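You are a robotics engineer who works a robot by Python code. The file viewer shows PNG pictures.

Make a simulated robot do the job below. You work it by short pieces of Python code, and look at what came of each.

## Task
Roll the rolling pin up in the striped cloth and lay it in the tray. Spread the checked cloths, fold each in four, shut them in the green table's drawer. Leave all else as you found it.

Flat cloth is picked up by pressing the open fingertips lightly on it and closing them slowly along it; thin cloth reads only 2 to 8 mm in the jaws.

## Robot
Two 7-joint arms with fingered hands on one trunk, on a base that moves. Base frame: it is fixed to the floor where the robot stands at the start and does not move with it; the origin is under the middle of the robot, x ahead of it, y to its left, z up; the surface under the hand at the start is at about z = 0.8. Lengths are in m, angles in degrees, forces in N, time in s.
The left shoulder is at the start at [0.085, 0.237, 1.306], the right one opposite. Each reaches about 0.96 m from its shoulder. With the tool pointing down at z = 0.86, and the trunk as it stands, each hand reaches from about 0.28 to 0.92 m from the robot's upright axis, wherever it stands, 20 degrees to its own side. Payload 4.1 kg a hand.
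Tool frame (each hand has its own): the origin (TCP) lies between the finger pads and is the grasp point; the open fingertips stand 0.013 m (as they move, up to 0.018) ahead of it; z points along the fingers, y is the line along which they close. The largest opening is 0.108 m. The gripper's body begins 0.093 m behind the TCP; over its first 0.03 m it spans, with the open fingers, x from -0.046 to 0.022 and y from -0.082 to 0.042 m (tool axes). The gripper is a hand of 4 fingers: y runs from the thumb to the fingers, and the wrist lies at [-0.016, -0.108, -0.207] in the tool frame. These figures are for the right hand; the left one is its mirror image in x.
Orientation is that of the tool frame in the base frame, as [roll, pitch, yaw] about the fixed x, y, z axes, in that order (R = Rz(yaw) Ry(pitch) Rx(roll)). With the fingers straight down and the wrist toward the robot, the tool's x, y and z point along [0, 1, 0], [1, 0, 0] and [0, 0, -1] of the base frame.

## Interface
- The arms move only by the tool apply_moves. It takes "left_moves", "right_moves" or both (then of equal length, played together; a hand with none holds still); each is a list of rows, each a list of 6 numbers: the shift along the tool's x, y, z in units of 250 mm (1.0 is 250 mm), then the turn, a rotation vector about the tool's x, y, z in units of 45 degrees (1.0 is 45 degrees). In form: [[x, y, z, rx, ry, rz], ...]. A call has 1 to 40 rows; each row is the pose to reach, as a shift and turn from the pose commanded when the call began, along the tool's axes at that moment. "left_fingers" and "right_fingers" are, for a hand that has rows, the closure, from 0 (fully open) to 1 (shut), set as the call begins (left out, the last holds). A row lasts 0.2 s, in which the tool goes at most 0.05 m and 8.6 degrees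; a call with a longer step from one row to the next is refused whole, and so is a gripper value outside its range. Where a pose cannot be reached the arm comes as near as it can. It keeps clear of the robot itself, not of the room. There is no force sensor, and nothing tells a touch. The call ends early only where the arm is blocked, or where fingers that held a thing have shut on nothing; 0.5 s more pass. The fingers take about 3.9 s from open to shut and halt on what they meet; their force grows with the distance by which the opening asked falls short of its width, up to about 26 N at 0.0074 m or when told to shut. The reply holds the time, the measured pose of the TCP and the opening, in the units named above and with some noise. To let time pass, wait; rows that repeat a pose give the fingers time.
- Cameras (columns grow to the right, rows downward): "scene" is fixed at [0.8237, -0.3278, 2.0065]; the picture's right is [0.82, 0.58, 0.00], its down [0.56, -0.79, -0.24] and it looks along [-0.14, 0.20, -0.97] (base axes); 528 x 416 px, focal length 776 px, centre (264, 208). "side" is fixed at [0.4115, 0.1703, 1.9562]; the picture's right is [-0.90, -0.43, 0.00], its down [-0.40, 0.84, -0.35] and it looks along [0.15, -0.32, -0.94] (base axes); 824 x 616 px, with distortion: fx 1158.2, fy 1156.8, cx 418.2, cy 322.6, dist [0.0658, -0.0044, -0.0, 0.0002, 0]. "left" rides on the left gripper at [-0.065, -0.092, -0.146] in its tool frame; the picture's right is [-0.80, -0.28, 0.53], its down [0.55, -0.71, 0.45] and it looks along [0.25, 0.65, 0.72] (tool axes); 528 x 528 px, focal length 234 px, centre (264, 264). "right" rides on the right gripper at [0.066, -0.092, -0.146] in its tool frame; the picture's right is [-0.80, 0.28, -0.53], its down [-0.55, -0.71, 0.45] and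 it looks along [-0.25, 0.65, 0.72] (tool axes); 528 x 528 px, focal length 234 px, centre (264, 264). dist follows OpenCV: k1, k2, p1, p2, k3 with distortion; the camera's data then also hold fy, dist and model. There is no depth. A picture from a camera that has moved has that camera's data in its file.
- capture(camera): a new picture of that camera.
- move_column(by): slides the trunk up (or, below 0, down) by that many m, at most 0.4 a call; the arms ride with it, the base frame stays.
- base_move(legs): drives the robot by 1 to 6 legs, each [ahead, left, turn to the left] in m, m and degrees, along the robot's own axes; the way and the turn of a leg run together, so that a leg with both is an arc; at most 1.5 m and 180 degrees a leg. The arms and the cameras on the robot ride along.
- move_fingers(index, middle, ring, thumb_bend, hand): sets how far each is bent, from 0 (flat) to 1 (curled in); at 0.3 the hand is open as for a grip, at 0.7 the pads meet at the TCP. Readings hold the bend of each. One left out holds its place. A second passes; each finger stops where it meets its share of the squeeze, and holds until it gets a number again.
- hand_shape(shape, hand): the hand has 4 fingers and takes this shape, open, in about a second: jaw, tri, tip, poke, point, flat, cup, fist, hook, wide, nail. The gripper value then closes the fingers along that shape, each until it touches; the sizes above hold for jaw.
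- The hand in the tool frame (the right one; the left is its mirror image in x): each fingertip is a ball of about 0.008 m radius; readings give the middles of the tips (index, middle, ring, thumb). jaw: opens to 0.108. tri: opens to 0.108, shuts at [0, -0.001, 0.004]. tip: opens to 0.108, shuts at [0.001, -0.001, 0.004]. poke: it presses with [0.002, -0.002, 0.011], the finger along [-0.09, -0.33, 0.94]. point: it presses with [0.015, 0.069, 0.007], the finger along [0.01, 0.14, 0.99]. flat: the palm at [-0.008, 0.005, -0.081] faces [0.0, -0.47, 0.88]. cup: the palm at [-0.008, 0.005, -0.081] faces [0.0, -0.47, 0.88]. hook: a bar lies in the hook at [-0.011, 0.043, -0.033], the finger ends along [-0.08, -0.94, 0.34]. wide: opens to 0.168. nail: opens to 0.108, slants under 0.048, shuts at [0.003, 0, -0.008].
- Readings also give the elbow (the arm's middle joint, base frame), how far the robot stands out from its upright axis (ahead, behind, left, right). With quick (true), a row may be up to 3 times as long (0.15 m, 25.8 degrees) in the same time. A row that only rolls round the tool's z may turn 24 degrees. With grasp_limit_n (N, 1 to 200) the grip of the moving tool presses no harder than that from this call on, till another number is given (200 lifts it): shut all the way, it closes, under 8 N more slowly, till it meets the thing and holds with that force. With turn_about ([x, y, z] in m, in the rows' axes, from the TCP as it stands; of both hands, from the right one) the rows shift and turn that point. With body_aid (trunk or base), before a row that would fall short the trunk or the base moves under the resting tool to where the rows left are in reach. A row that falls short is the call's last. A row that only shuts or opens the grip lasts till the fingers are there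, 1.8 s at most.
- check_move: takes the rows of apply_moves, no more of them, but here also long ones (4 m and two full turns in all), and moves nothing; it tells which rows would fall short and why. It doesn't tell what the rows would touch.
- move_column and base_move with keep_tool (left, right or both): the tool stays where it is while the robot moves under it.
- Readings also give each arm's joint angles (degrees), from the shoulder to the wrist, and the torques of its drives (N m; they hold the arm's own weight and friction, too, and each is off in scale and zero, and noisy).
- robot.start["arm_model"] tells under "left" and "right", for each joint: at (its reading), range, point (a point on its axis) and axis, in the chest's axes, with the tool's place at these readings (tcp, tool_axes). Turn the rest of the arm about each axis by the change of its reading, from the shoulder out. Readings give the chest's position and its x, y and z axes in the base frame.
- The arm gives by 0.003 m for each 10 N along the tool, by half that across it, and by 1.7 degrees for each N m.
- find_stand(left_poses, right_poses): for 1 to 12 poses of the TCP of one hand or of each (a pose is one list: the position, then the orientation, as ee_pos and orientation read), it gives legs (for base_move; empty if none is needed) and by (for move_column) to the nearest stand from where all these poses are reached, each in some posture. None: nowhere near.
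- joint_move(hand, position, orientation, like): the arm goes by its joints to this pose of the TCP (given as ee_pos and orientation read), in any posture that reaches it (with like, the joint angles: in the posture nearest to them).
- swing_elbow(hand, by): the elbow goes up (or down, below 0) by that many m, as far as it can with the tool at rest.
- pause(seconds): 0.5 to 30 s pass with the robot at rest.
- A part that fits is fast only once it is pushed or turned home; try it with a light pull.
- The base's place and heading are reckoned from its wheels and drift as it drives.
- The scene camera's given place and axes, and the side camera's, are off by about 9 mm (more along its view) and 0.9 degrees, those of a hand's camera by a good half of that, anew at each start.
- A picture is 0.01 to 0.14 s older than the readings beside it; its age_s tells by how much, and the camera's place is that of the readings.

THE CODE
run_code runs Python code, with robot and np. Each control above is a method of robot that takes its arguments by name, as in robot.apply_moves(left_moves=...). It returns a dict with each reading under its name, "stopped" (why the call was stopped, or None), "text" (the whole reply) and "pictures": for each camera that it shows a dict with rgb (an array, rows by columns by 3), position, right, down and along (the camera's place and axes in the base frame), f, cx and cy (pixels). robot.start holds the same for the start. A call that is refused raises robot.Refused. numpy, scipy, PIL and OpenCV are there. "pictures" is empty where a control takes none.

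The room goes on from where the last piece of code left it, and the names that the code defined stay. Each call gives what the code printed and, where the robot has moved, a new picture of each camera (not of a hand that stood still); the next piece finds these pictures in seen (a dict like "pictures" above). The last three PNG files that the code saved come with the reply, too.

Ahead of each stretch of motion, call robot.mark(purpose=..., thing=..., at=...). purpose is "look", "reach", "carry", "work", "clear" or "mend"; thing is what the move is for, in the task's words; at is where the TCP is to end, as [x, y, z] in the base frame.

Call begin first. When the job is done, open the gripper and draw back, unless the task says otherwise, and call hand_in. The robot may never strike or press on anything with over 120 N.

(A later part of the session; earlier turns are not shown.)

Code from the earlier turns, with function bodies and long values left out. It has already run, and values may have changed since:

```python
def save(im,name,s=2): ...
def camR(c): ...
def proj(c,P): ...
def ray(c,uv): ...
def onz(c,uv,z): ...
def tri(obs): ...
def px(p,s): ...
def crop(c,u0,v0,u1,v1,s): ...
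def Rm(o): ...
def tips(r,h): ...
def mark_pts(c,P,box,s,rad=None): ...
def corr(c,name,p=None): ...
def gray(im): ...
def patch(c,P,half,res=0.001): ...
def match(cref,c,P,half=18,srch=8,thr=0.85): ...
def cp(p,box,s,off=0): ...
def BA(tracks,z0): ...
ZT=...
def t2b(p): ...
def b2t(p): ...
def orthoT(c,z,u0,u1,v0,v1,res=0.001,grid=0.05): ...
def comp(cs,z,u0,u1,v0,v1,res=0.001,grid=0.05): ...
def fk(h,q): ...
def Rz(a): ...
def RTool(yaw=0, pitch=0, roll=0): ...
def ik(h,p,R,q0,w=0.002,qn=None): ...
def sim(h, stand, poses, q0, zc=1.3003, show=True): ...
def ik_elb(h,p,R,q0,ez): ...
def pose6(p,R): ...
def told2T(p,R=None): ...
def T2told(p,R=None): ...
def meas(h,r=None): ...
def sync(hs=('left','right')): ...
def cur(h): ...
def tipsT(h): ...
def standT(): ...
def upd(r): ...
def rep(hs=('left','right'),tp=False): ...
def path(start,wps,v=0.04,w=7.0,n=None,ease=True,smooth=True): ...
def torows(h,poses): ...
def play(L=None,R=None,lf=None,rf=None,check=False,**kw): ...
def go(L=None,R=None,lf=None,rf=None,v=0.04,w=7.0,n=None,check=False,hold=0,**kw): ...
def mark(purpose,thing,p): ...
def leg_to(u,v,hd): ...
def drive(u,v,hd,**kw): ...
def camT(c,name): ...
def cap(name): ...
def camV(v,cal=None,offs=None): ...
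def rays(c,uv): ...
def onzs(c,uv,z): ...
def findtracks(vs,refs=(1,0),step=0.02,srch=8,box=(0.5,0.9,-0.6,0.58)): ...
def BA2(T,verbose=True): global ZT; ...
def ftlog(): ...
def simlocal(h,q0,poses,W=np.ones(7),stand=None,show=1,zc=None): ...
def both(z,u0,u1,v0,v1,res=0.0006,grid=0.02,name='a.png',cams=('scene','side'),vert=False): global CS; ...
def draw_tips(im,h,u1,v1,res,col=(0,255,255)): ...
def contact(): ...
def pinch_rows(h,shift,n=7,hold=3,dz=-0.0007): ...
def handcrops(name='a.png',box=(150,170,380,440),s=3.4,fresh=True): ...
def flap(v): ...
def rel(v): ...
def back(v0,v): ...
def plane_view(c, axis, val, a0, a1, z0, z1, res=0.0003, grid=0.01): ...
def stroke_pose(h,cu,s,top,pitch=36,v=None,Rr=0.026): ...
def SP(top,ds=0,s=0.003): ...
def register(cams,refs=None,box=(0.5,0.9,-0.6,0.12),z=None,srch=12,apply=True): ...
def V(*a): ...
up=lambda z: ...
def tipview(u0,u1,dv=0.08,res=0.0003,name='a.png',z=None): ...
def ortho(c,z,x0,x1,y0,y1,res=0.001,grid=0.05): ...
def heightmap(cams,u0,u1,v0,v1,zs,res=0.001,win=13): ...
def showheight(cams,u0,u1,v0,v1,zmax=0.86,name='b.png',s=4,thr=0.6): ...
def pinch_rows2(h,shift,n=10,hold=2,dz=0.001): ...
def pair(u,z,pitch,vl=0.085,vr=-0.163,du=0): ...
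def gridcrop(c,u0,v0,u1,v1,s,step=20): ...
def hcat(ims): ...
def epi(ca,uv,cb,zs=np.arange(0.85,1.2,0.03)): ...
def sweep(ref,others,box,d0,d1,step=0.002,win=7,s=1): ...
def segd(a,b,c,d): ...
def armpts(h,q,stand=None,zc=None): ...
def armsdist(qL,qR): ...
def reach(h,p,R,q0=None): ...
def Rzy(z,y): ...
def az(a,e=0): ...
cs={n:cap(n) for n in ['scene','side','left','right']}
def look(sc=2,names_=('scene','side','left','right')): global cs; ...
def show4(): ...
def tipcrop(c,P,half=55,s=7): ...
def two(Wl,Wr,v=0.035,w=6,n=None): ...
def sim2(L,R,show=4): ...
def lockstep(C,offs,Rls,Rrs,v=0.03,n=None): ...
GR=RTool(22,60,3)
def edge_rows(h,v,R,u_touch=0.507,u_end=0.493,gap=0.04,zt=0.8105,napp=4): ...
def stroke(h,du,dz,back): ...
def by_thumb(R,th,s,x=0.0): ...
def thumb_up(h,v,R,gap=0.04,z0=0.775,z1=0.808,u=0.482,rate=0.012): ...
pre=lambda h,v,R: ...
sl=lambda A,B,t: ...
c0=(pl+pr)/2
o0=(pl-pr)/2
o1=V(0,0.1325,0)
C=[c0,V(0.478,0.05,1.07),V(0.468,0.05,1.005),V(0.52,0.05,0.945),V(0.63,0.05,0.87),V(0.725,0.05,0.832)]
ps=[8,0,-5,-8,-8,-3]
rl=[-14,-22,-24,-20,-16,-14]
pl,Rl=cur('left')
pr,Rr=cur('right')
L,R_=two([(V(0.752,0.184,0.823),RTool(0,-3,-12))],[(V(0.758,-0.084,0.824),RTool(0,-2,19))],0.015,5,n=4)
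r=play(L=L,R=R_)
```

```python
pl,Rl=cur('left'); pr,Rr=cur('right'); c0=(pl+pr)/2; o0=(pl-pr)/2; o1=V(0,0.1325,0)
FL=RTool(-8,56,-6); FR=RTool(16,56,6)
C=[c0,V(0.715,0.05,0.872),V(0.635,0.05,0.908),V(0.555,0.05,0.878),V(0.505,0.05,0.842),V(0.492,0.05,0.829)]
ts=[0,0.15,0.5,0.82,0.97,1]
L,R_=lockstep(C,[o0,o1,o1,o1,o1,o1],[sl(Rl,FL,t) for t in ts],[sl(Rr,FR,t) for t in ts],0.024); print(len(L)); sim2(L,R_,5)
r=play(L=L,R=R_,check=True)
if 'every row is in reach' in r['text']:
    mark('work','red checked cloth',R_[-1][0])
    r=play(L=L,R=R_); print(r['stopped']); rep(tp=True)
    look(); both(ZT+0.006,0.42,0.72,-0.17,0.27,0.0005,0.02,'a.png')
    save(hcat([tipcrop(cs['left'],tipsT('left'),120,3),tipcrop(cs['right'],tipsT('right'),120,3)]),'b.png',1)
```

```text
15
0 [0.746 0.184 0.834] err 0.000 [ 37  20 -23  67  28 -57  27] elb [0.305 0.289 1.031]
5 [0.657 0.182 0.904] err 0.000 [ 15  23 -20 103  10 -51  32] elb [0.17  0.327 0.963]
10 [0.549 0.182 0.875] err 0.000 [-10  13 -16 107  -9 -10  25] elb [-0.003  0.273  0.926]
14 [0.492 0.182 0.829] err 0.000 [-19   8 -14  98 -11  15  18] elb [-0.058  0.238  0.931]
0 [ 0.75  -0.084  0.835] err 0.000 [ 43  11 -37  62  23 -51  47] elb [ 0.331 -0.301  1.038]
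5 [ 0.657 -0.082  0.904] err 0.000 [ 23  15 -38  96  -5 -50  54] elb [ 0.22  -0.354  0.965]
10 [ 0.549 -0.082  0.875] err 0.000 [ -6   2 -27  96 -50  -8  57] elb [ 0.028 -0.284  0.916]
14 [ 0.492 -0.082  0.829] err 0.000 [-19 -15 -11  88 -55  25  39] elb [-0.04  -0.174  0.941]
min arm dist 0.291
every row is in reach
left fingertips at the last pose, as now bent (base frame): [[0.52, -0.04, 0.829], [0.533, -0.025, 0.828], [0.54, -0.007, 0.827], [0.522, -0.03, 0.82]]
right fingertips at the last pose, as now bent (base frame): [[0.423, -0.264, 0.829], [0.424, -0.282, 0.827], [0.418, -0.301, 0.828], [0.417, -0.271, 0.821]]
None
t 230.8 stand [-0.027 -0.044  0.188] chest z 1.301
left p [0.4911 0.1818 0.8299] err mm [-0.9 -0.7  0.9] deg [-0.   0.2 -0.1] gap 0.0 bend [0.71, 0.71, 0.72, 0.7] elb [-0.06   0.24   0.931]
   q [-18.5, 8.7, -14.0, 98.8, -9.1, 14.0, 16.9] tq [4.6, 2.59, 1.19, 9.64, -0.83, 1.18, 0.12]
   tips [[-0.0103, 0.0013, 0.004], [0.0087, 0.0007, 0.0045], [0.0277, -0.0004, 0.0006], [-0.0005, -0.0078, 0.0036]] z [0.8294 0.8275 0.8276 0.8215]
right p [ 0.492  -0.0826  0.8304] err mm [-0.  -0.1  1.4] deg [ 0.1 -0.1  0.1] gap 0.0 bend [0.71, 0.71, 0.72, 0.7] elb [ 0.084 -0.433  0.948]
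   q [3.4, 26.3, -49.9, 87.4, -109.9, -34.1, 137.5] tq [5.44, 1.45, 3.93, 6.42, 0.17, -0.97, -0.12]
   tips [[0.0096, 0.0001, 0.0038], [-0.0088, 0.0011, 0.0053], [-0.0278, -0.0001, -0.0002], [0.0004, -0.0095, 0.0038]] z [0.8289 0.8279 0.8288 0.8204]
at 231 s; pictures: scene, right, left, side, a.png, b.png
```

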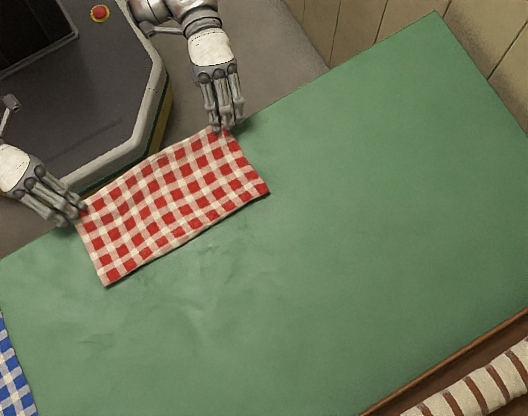

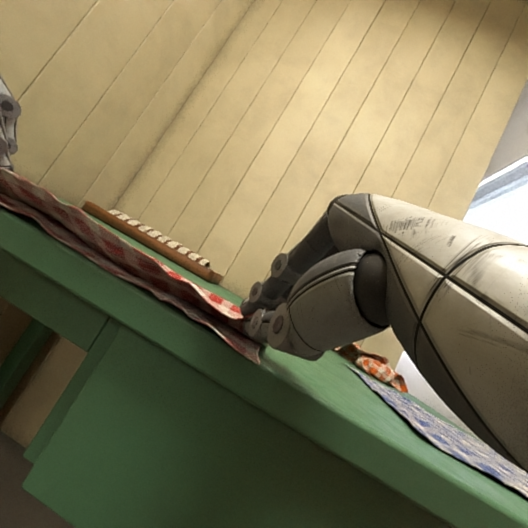

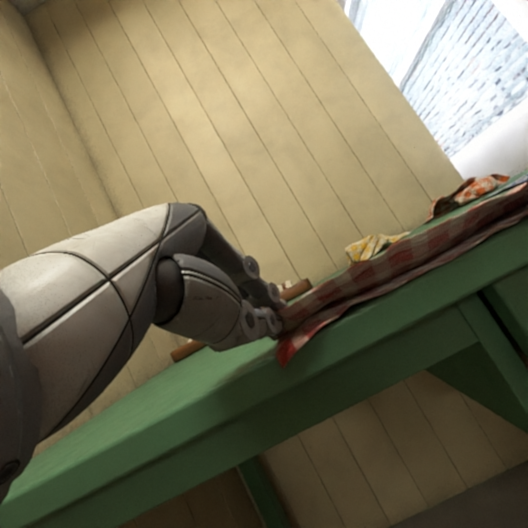

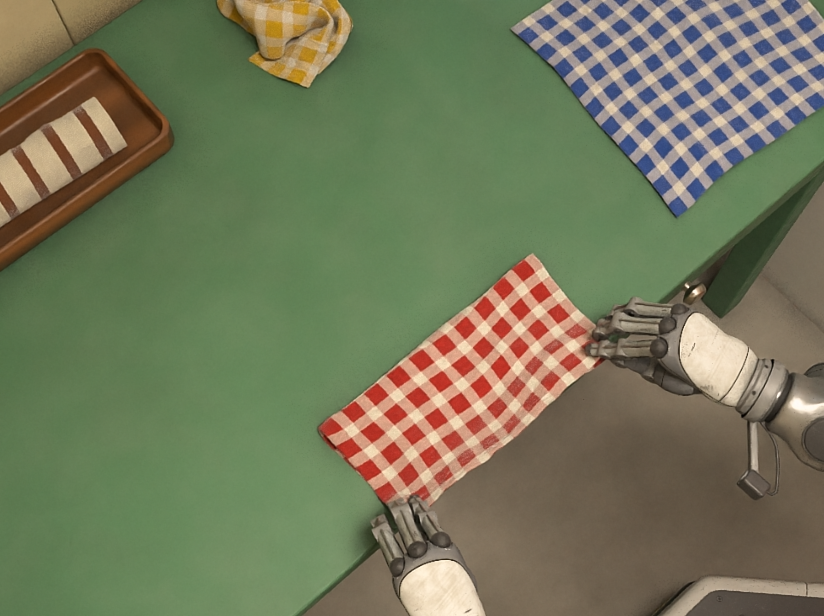

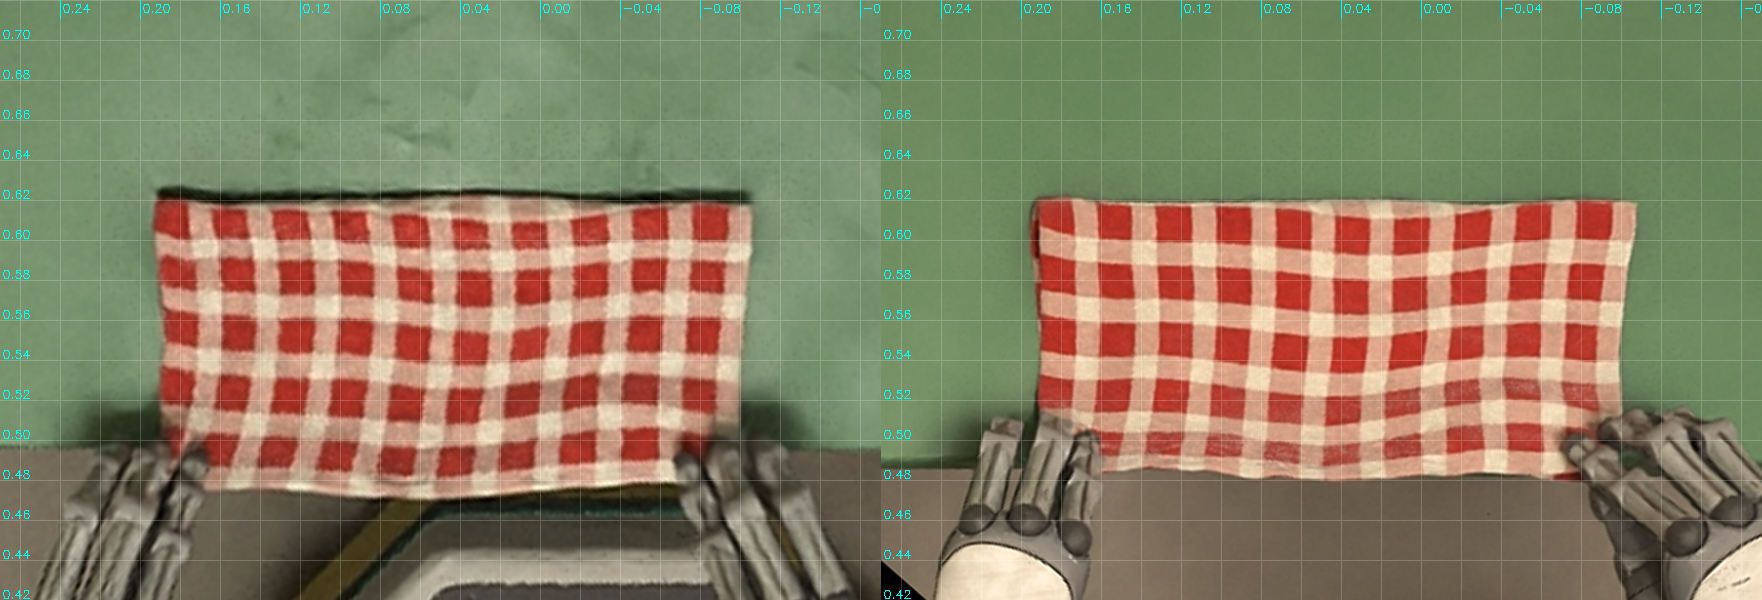

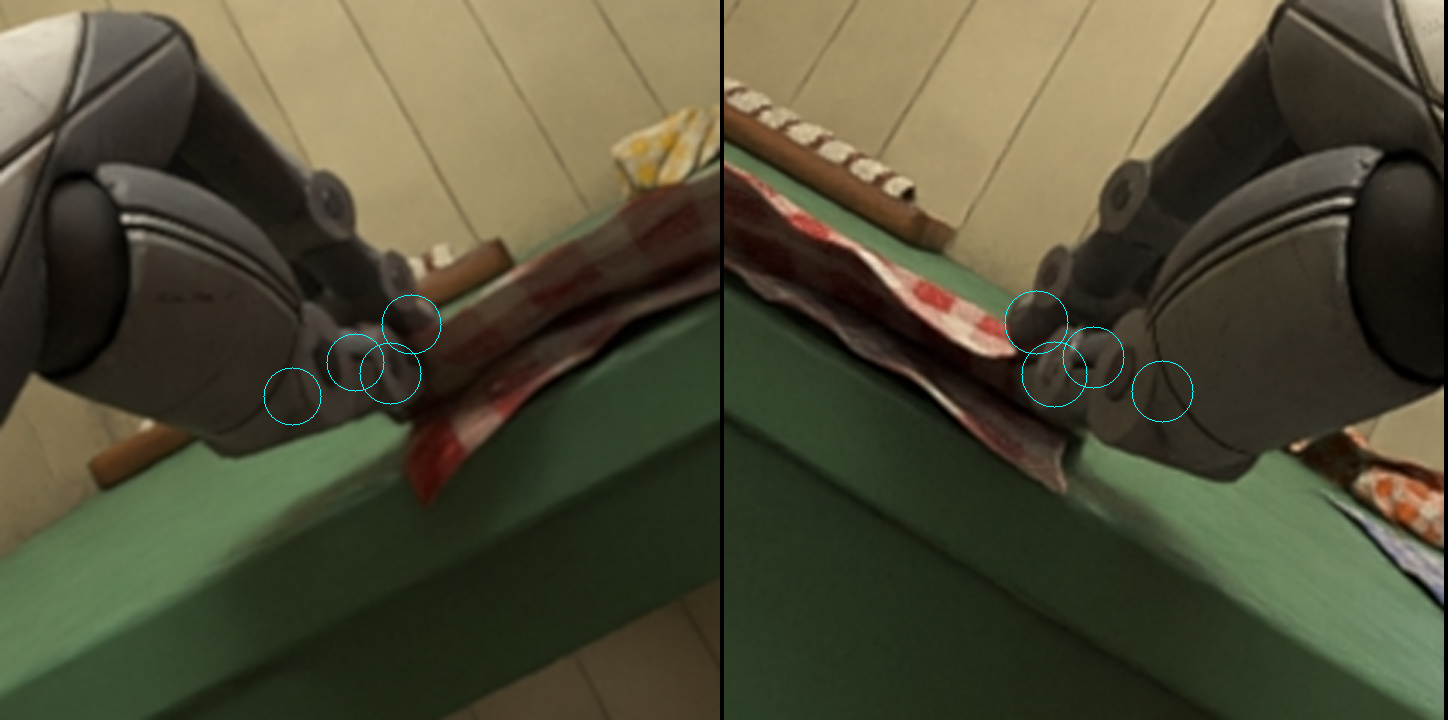

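```python
pl,Rl=cur('left'); pr,Rr=cur('right')
PL=RTool(-85,0.7,0)
# release: open while easing up and back
Lrel=[(pl+V(-0.001*k,0,0.0025*k),Rl) for k in (1,2,3)]+[(pl+V(-0.010,0,0.009),Rl),(pl+V(-0.025,0.002,0.010),Rl)]
Rrel=[(pr+V(-0.001*k,0,0.0025*k),Rr) for k in (1,2,3)]+[(pr+V(-0.009,0,0.008),Rr),(pr+V(-0.02,0,0.002),Rr)]
Lt=path(Lrel[-1],[(V(0.465,0.175,0.885),RTool(-15,48,-4)),(V(0.54,0.09,0.93),RTool(-50,25,0)),(V(0.595,-0.05,0.89),RTool(-80,4)),(V(0.60,-0.07,0.865),PL)],0.04,7.5)
s=0.028; f=GR[:,1]*s+GR[:,2]*0.004
pA=V(0.509-f[0],-0.081,0.802); pB=V(pA[0],pA[1],0.809-f[2])
Rt=path(Rrel[-1],[(V(0.468,-0.084,0.812),GR),(V(0.474,-0.083,0.803),GR),(pA,GR)],0.012,4)
Rt+=[((pA+pB)/2,GR),(pB,GR),(pB,GR)]+[(pB+V(-0.015*t,0,0),GR) for t in (0.3,0.65,1.0)]
print(len(Lt),len(Rt))
L=Lrel+Lt; R_=Rrel+Rt; n=max(len(L),len(R_)); L+=[L[-1]]*(n-len(L)); R_+=[R_[-1]]*(n-len(R_))
sim2(L,R_,4); r=play(L=L,R=R_,check=True)
```

```text
14 12
0 [0.491 0.182 0.832] err 0.000 [-19   8 -14  99  -9  14  17] elb [-0.059  0.24   0.931]
4 [0.467 0.184 0.839] err 0.000 [-22   9 -15 103 -10  14  17] elb [-0.083  0.242  0.938]
8 [0.485 0.149 0.913] err 0.000 [ -9  40 -31 121  -3 -17  32] elb [0.009 0.428 0.996]
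12 [0.549 0.074 0.929] err 0.000 [ 35  58 -65 117  30 -21  30] elb [0.241 0.485 1.139]
16 [ 0.593 -0.043  0.894] err 0.000 [  82   38 -108   96   93  -12  -10] elb [0.425 0.311 1.296]
18 [ 0.6   -0.07   0.865] err 0.000 [  80   30 -102   85  109  -23  -31] elb [0.434 0.266 1.266]
0 [ 0.491 -0.082  0.832] err 0.000 [   3   27  -50   88 -110  -34  137] elb [ 0.083 -0.433  0.949]
4 [ 0.472 -0.082  0.831] err 0.000 [   1   27  -50   90 -110  -35  136] elb [ 0.068 -0.436  0.949]
8 [ 0.481 -0.082  0.802] err 0.000 [   7   29  -56   81 -119  -42  149] elb [ 0.107 -0.442  0.956]
12 [ 0.493 -0.081  0.787] err 0.000 [   9   27  -57   76 -120  -43  152] elb [ 0.121 -0.433  0.955]
16 [ 0.478 -0.081  0.787] err 0.000 [   7   28  -57   78 -120  -44  151] elb [ 0.11  -0.436  0.954]
18 [ 0.478 -0.081  0.787] err 0.000 [   7   28  -57   78 -120  -44  151] elb [ 0.11  -0.436  0.954]
min arm dist 0.194
every row is in reach
left fingertips at the last pose, as now bent (base frame): [[0.514, -0.301, 0.861], [0.532, -0.307, 0.86], [0.55, -0.312, 0.864], [0.525, -0.296, 0.861]]
right fingertips at the last pose, as now bent (base frame): [[0.41, -0.257, 0.786], [0.412, -0.275, 0.785], [0.408, -0.294, 0.787], [0.406, -0.265, 0.778]]
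at 231 s; pictures: scene, side
```

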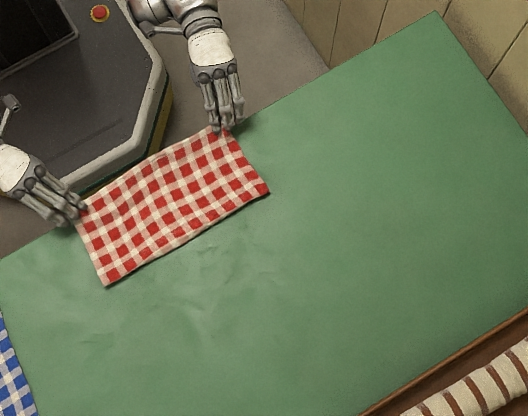

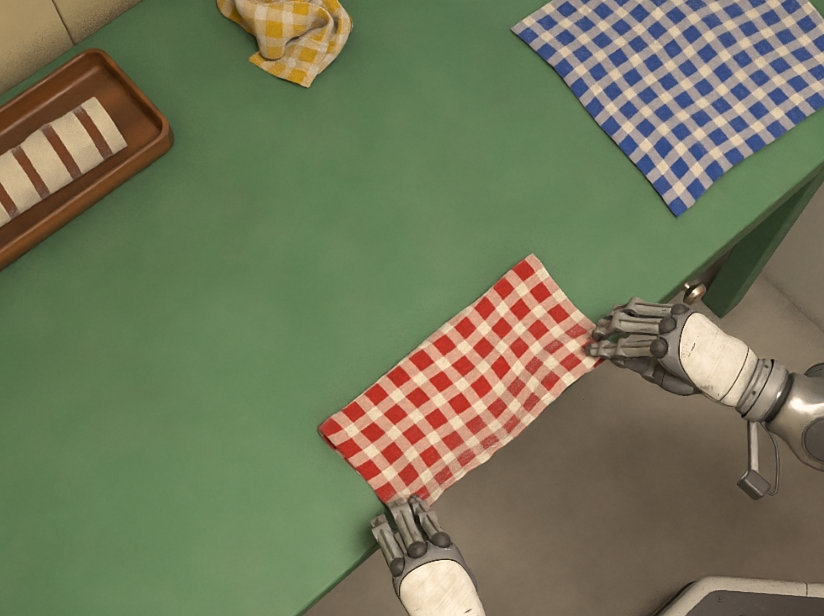

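```python
Rt=path(Rrel[-1],[(V(0.466,-0.084,0.815),GR),(V(0.468,-0.083,0.803),GR)],0.01,3)
L=Lrel+Lt; R_=Rrel+Rt
mark('reach','red checked cloth',L[-1][0])
r=play(L=L,R=R_,lf=0.63,rf=0.63,grasp_limit_n=12); print(r['stopped']); rep(tp=True)
look(); both(ZT+0.003,0.42,0.72,-0.17,0.27,0.0005,0.02,'a.png')
save(hcat([tipcrop(cs['left'],tipsT('left'),130,3),tipcrop(cs['right'],tipsT('right'),130,3)]),'b.png',1)
```

```text
None
t 235.2 stand [-0.027 -0.044  0.188] chest z 1.301
left p [ 0.5994 -0.0708  0.8652] err mm [-0.6 -0.8  0.2] deg [ 0.  -0.1  0.1] gap 0.0405 bend [0.55, 0.55, 0.55, 0.55] elb [0.424 0.281 1.24 ]
   q [75.3, 31.6, -95.7, 85.8, 99.2, -27.6, -26.4] tq [27.19, 5.88, 9.41, -0.3, -0.63, 0.72, 0.06]
   tips [[-0.0093, 0.028, 0.004], [0.0104, 0.0279, 0.004], [0.028, 0.0275, -0.0005], [0.0026, -0.0288, 0.0028]] z [0.8615 0.8616 0.8661 0.8621]
right p [ 0.4678 -0.0833  0.8041] err mm [-0.2 -0.3  1.1] deg [ 0.  -0.3 -0. ] gap 0.0398 bend [0.55, 0.55, 0.55, 0.55] elb [ 0.098 -0.446  0.956]
   q [5.8, 28.9, -56.4, 81.9, -118.6, -42.9, 147.9] tq [5.82, 2.67, 3.78, 6.09, 0.25, -1.31, -0.05]
   tips [[0.0081, 0.0269, 0.0044], [-0.0102, 0.0281, 0.0039], [-0.0279, 0.0279, 0.0008], [-0.002, -0.0296, 0.0028]] z [0.8255 0.8263 0.8272 0.777 ]
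at 235 s; pictures: scene, right, left, side, a.png, b.png
```

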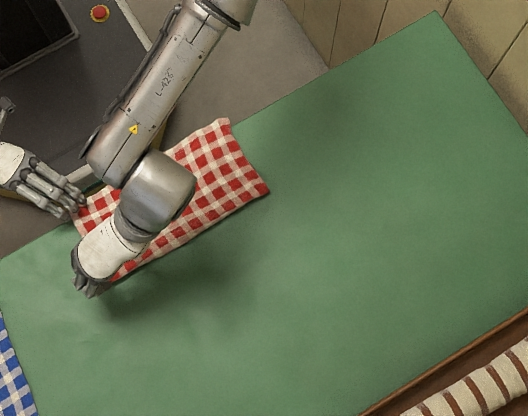

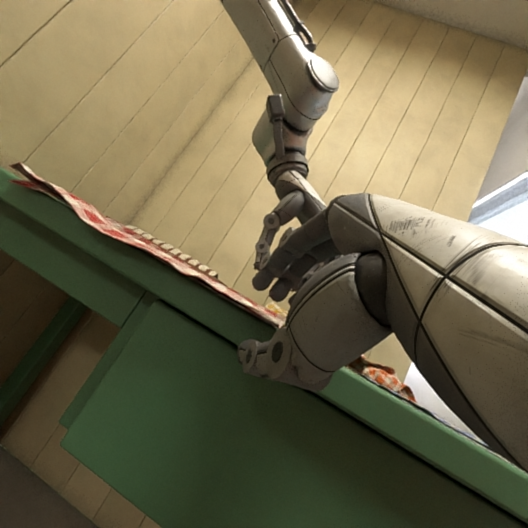

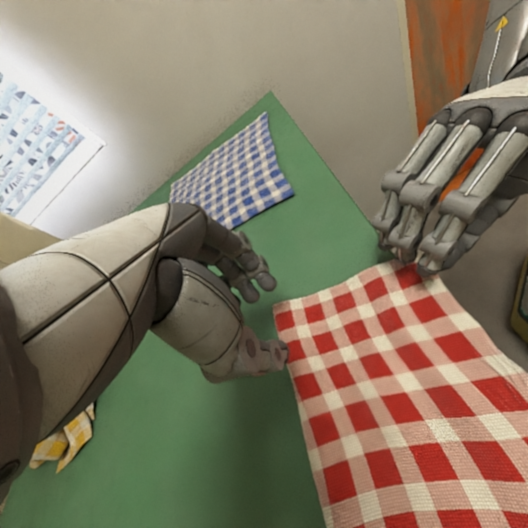

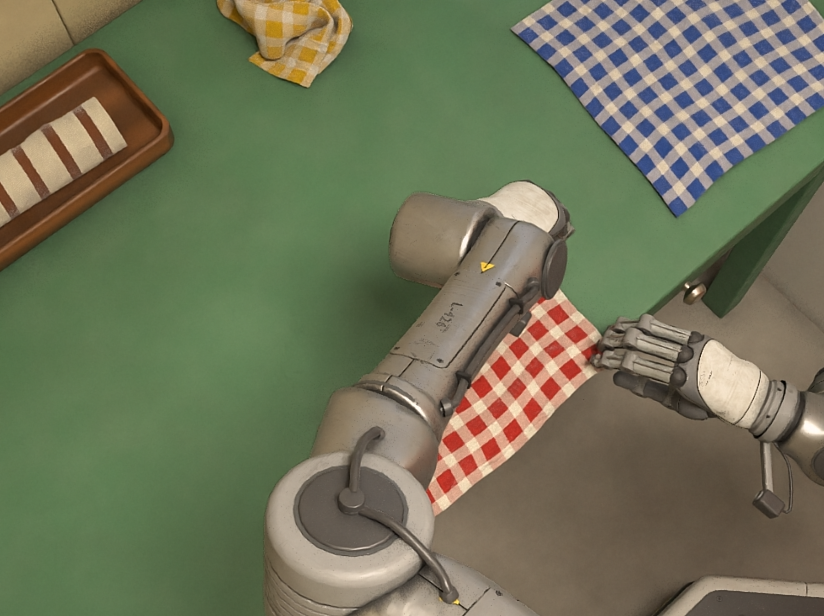

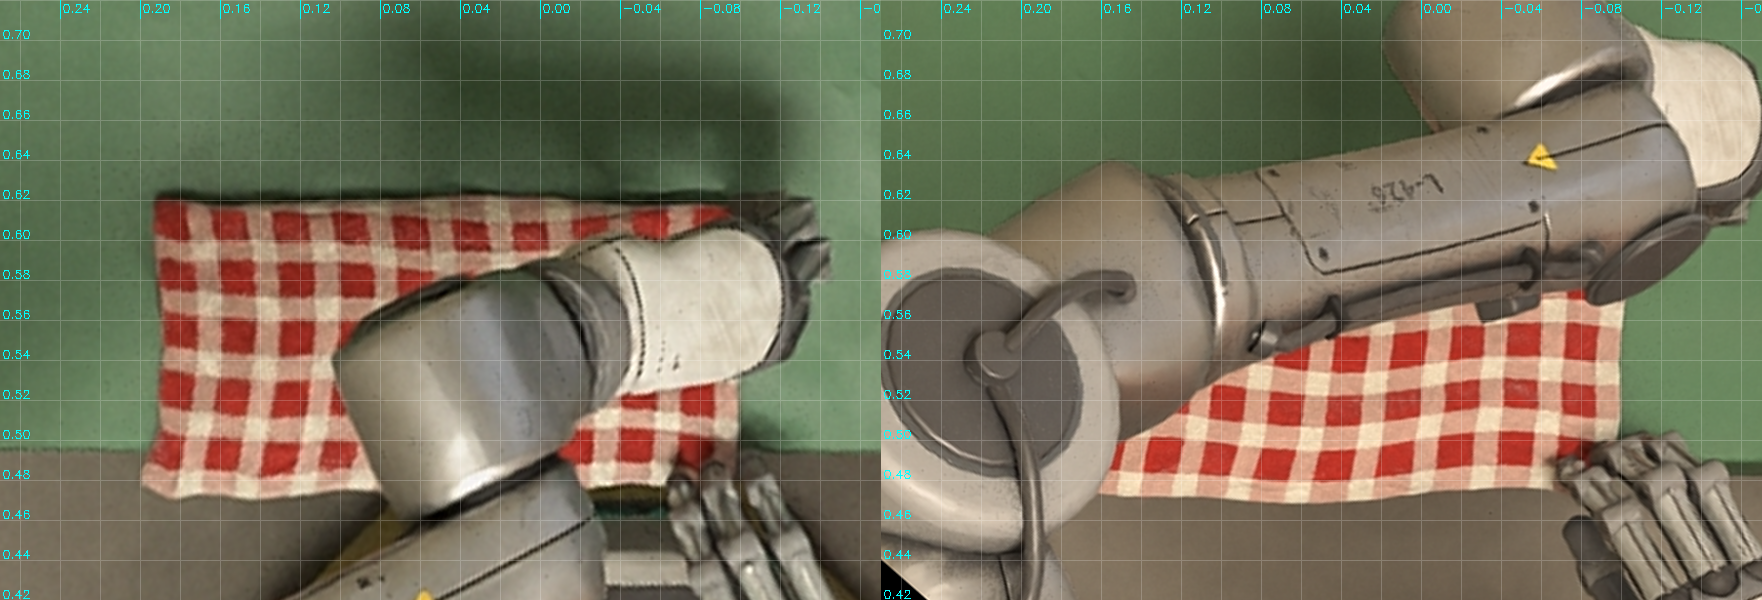

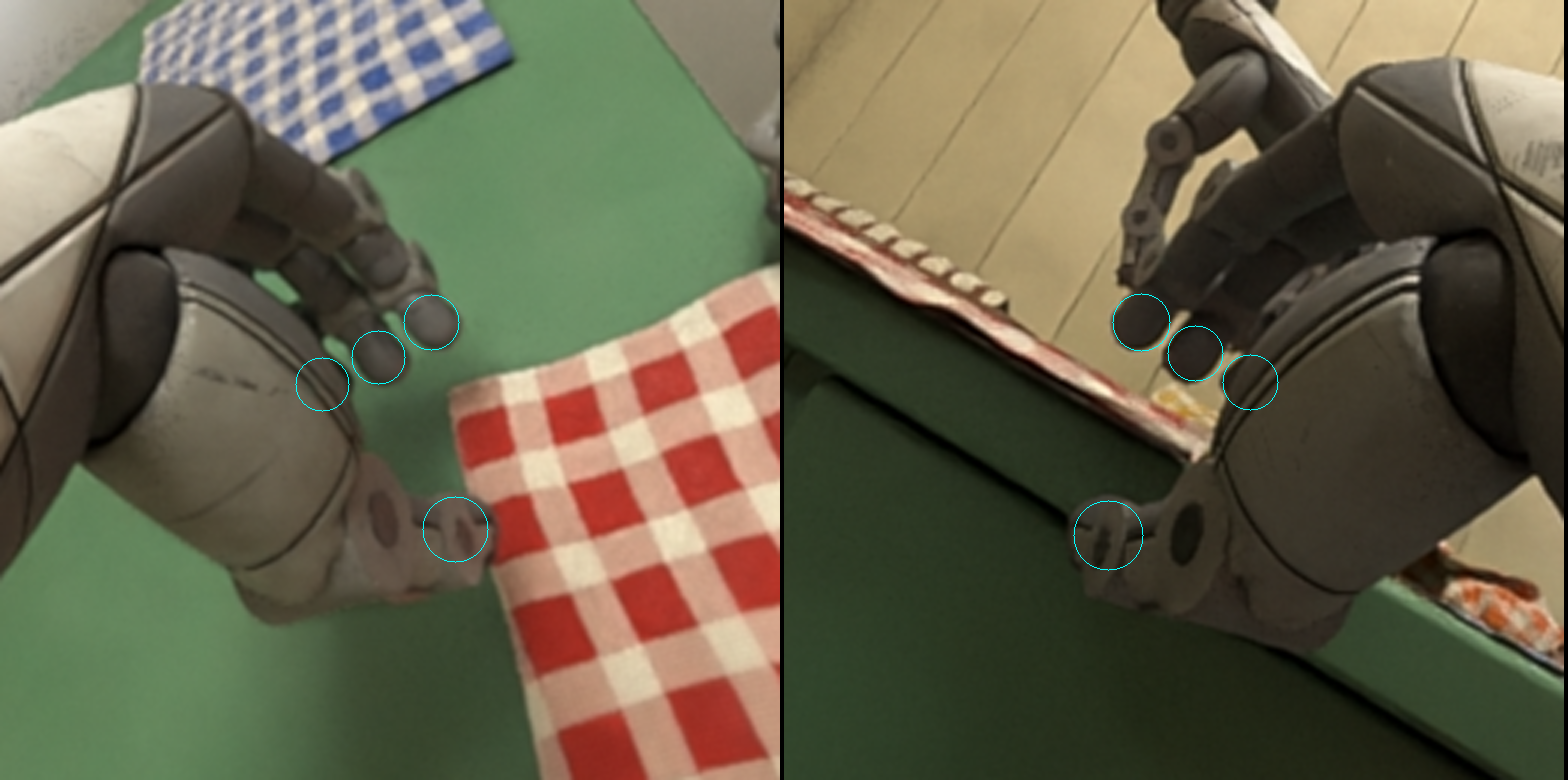

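```python
pA=V(0.510-f[0],-0.081,0.802); pB=V(pA[0],pA[1],0.8088-f[2])
Rt=path(cur('right'),[(pA,GR)],0.012,4,n=2)+[((pA+pB)/2,GR),(pB,GR),(pB,GR)]+[(pB+V(-0.015*t,0,0),GR) for t in (0.3,0.65,1.0,1.0)]
mark('reach','red checked cloth',V(0.48,-0.081,0.815))
r=play(R=Rt); print(r['stopped']); rep(('right',),tp=True)
look(); both(ZT+0.003,0.42,0.72,-0.17,0.10,0.0004,0.02,'a.png',cams=('side','left'))
save(hcat([tipcrop(cs['right'],tipsT('right'),100,4)]),'b.png',1)
```

```text
None
t 237.4 stand [-0.027 -0.044  0.188] chest z 1.3005
right p [ 0.479  -0.0812  0.7877] err mm [ 0.1 -0.2  1.2] deg [ 0.  -0.3 -0.1] gap 0.0403 bend [0.55, 0.55, 0.55, 0.55] elb [ 0.109 -0.436  0.953]
   q [7.3, 27.4, -56.6, 77.3, -120.6, -43.9, 151.1] tq [5.71, 1.66, 3.44, 5.4, 0.19, -1.32, -0.08]
   tips [[0.0081, 0.0269, 0.0044], [-0.0102, 0.0281, 0.0039], [-0.0279, 0.0279, 0.0008], [-0.0032, -0.0273, 0.0035]] z [0.8091 0.8099 0.8108 0.7622]
at 237 s; pictures: scene, right, side, a.png, b.png
```

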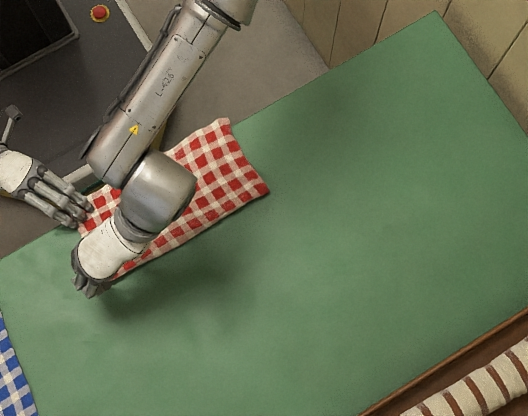

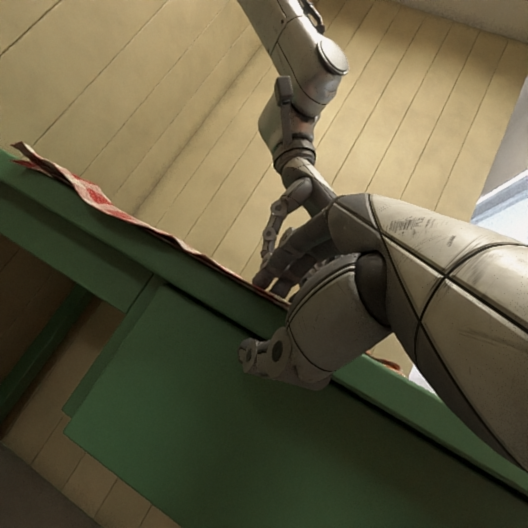

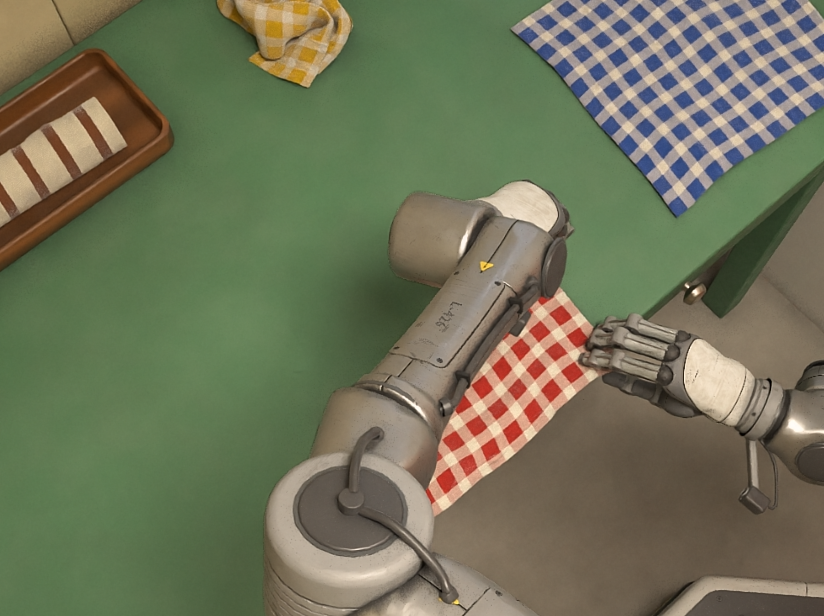

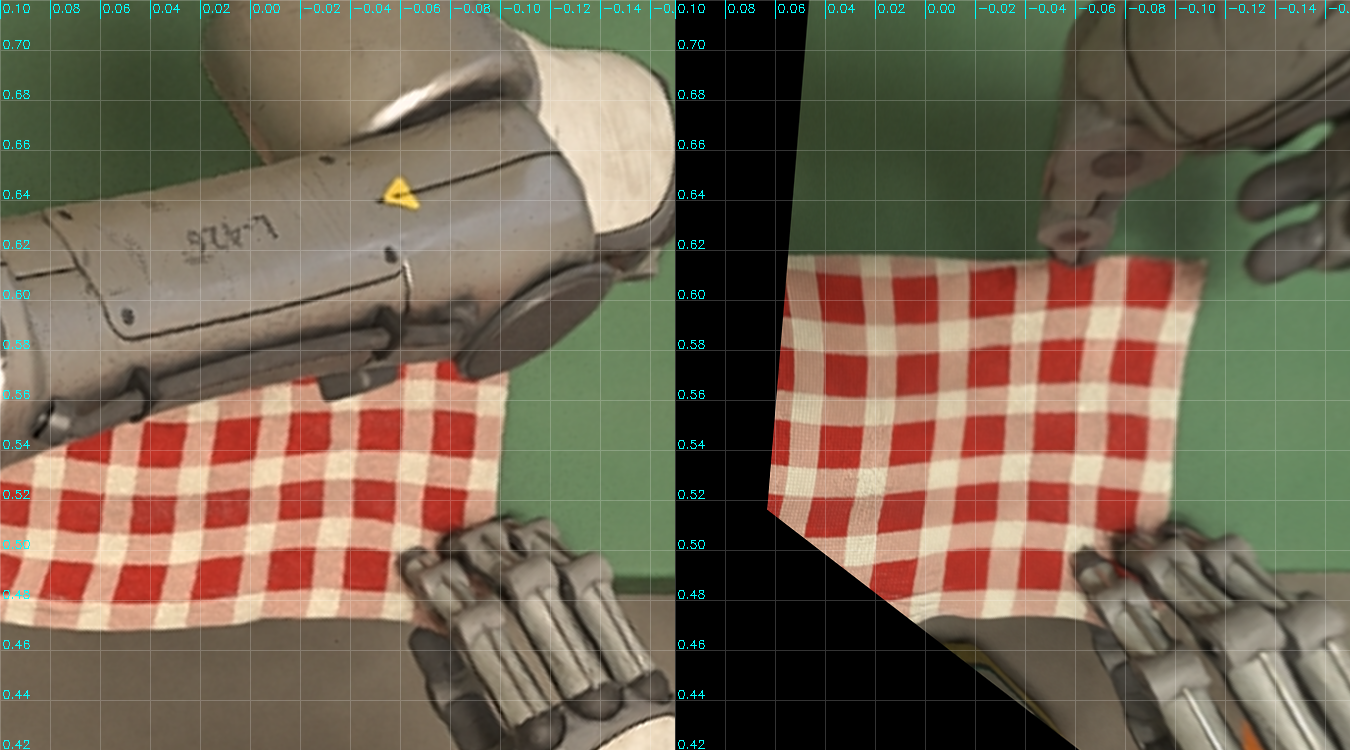

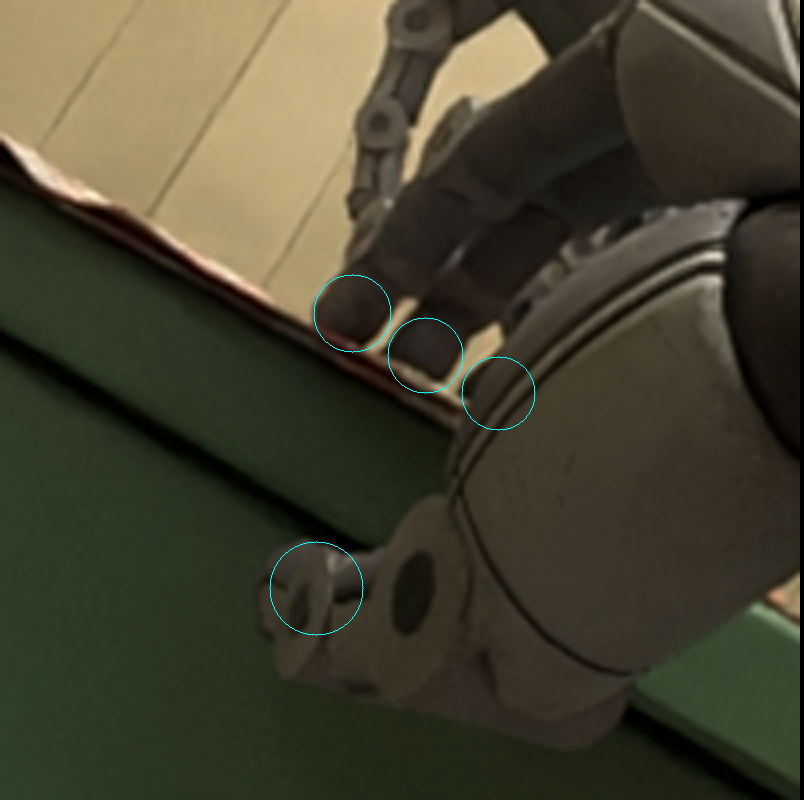

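```python
Rt=stroke('right',0.015,-0.0027,0.014)
mark('mend','red checked cloth',Rt[-1][0])
r=play(R=Rt); print(r['stopped']); rep(('right',),tp=True)
look(); both(ZT+0.003,0.42,0.72,-0.17,0.10,0.0004,0.02,'a.png',cams=('side','left'))
save(hcat([tipcrop(cs['right'],tipsT('right'),100,4)]),'b.png',1)
```

```text
None
t 239.2 stand [-0.027 -0.044  0.188] chest z 1.3005
right p [ 0.4801 -0.0809  0.7856] err mm [0.2 0.1 1.8] deg [ 0.2 -0.4 -0. ] gap 0.0421 bend [0.55, 0.54, 0.55, 0.55] elb [ 0.112 -0.435  0.953]
   q [7.8, 27.3, -57.1, 76.6, -120.5, -44.6, 151.5] tq [4.84, 2.54, 2.91, 4.31, 0.28, -0.28, -0.09]
   tips [[0.0089, 0.0269, 0.0032], [-0.0089, 0.0288, 0.0036], [-0.0279, 0.0279, 0.0008], [-0.0032, -0.0273, 0.0035]] z [0.8077 0.8087 0.8088 0.76  ]
at 239 s; pictures: scene, side, a.png, b.png
```

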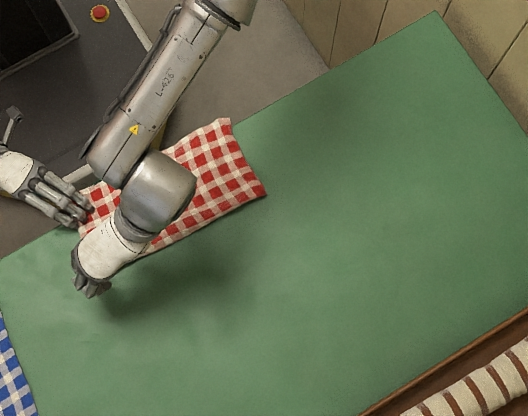

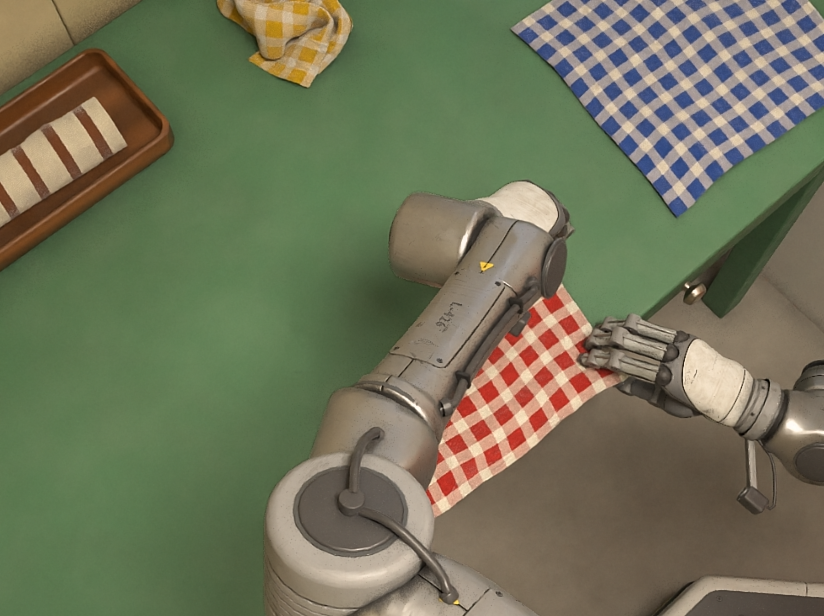

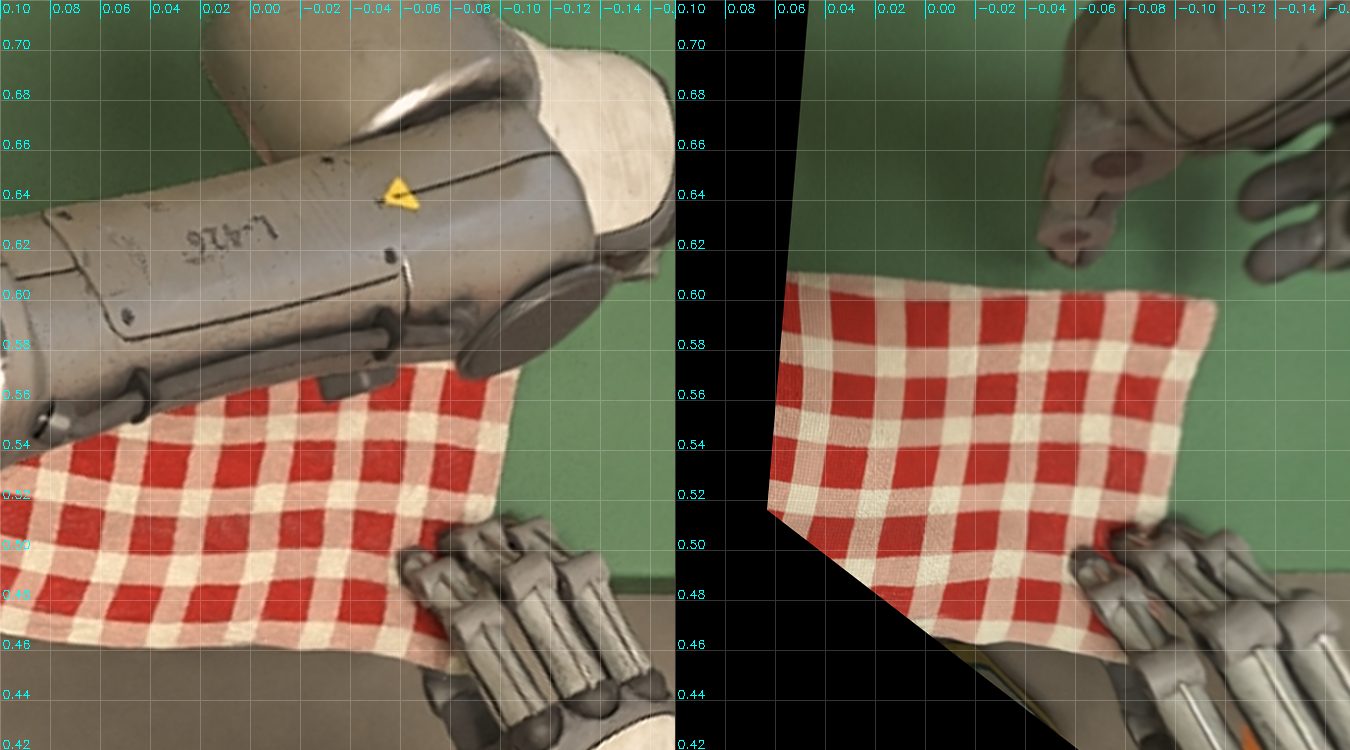

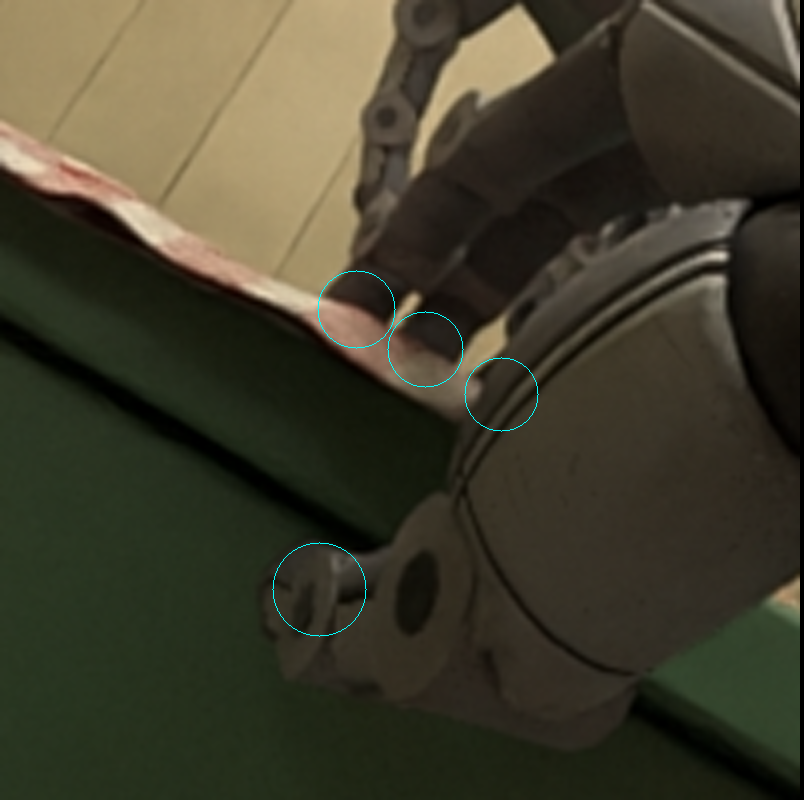

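```python
PL=RTool(-94,0.7,0); pL=V(0.585,-0.0755,0.8128)
Rt=[(by_thumb(GR,V(0.472,-0.079,0.764),0.028),GR),(by_thumb(GR,V(0.477,-0.076,0.768),0.028),GR),(by_thumb(GR,V(0.477,-0.075,0.775),0.028),GR)]
Lt=path(cur('left'),[(pL+up(0.022),PL),(pL+up(0.005),PL),(pL,PL)],0.015,4,n=6)
mark('reach','red checked cloth',pL)
r=play(L=Lt,R=Rt,lf=0.667,rf=0.63); print(r['stopped']); rep(tp=True)
look(); both(ZT+0.003,0.42,0.72,-0.17,0.10,0.0004,0.02,'a.png',cams=('side','left'))
save(hcat([tipcrop(cs['left'],tipsT('left'),100,4),tipcrop(cs['right'],tipsT('right'),100,4)]),'b.png',1)
```

```text
None
t 240.9 stand [-0.027 -0.044  0.188] chest z 1.3005
left p [ 0.5844 -0.0764  0.8143] err mm [-0.6 -0.9  1.5] deg [ 0.   0.1 -0. ] gap 0.0352 bend [0.57, 0.57, 0.57, 0.57] elb [0.415 0.262 1.191]
   q [68.9, 26.6, -90.4, 77.0, 106.3, -34.8, -46.6] tq [25.19, 7.03, 7.23, 0.73, -0.6, 0.44, 0.04]
   tips [[-0.0078, 0.0257, 0.006], [0.0097, 0.0259, 0.0039], [0.0281, 0.0258, -0.0001], [0.0016, -0.0269, 0.0027]] z [0.8086 0.8107 0.8147 0.8113]
right p [ 0.4875 -0.0711  0.802 ] err mm [-0.2 -0.2  1.3] deg [ 0.1 -0.4 -0. ] gap 0.0407 bend [0.56, 0.55, 0.55, 0.55] elb [ 0.113 -0.432  0.952]
   q [7.9, 26.7, -56.0, 79.0, -118.6, -42.1, 148.4] tq [6.64, 1.33, 3.69, 5.75, 0.26, -1.2, -0.09]
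   tips [[0.0091, 0.027, 0.004], [-0.0099, 0.0281, 0.0038], [-0.0279, 0.0279, 0.0008], [-0.0032, -0.0273, 0.0035]] z [0.8237 0.8243 0.8252 0.7765]
at 241 s; pictures: scene, right, left, side, a.png, b.png
```

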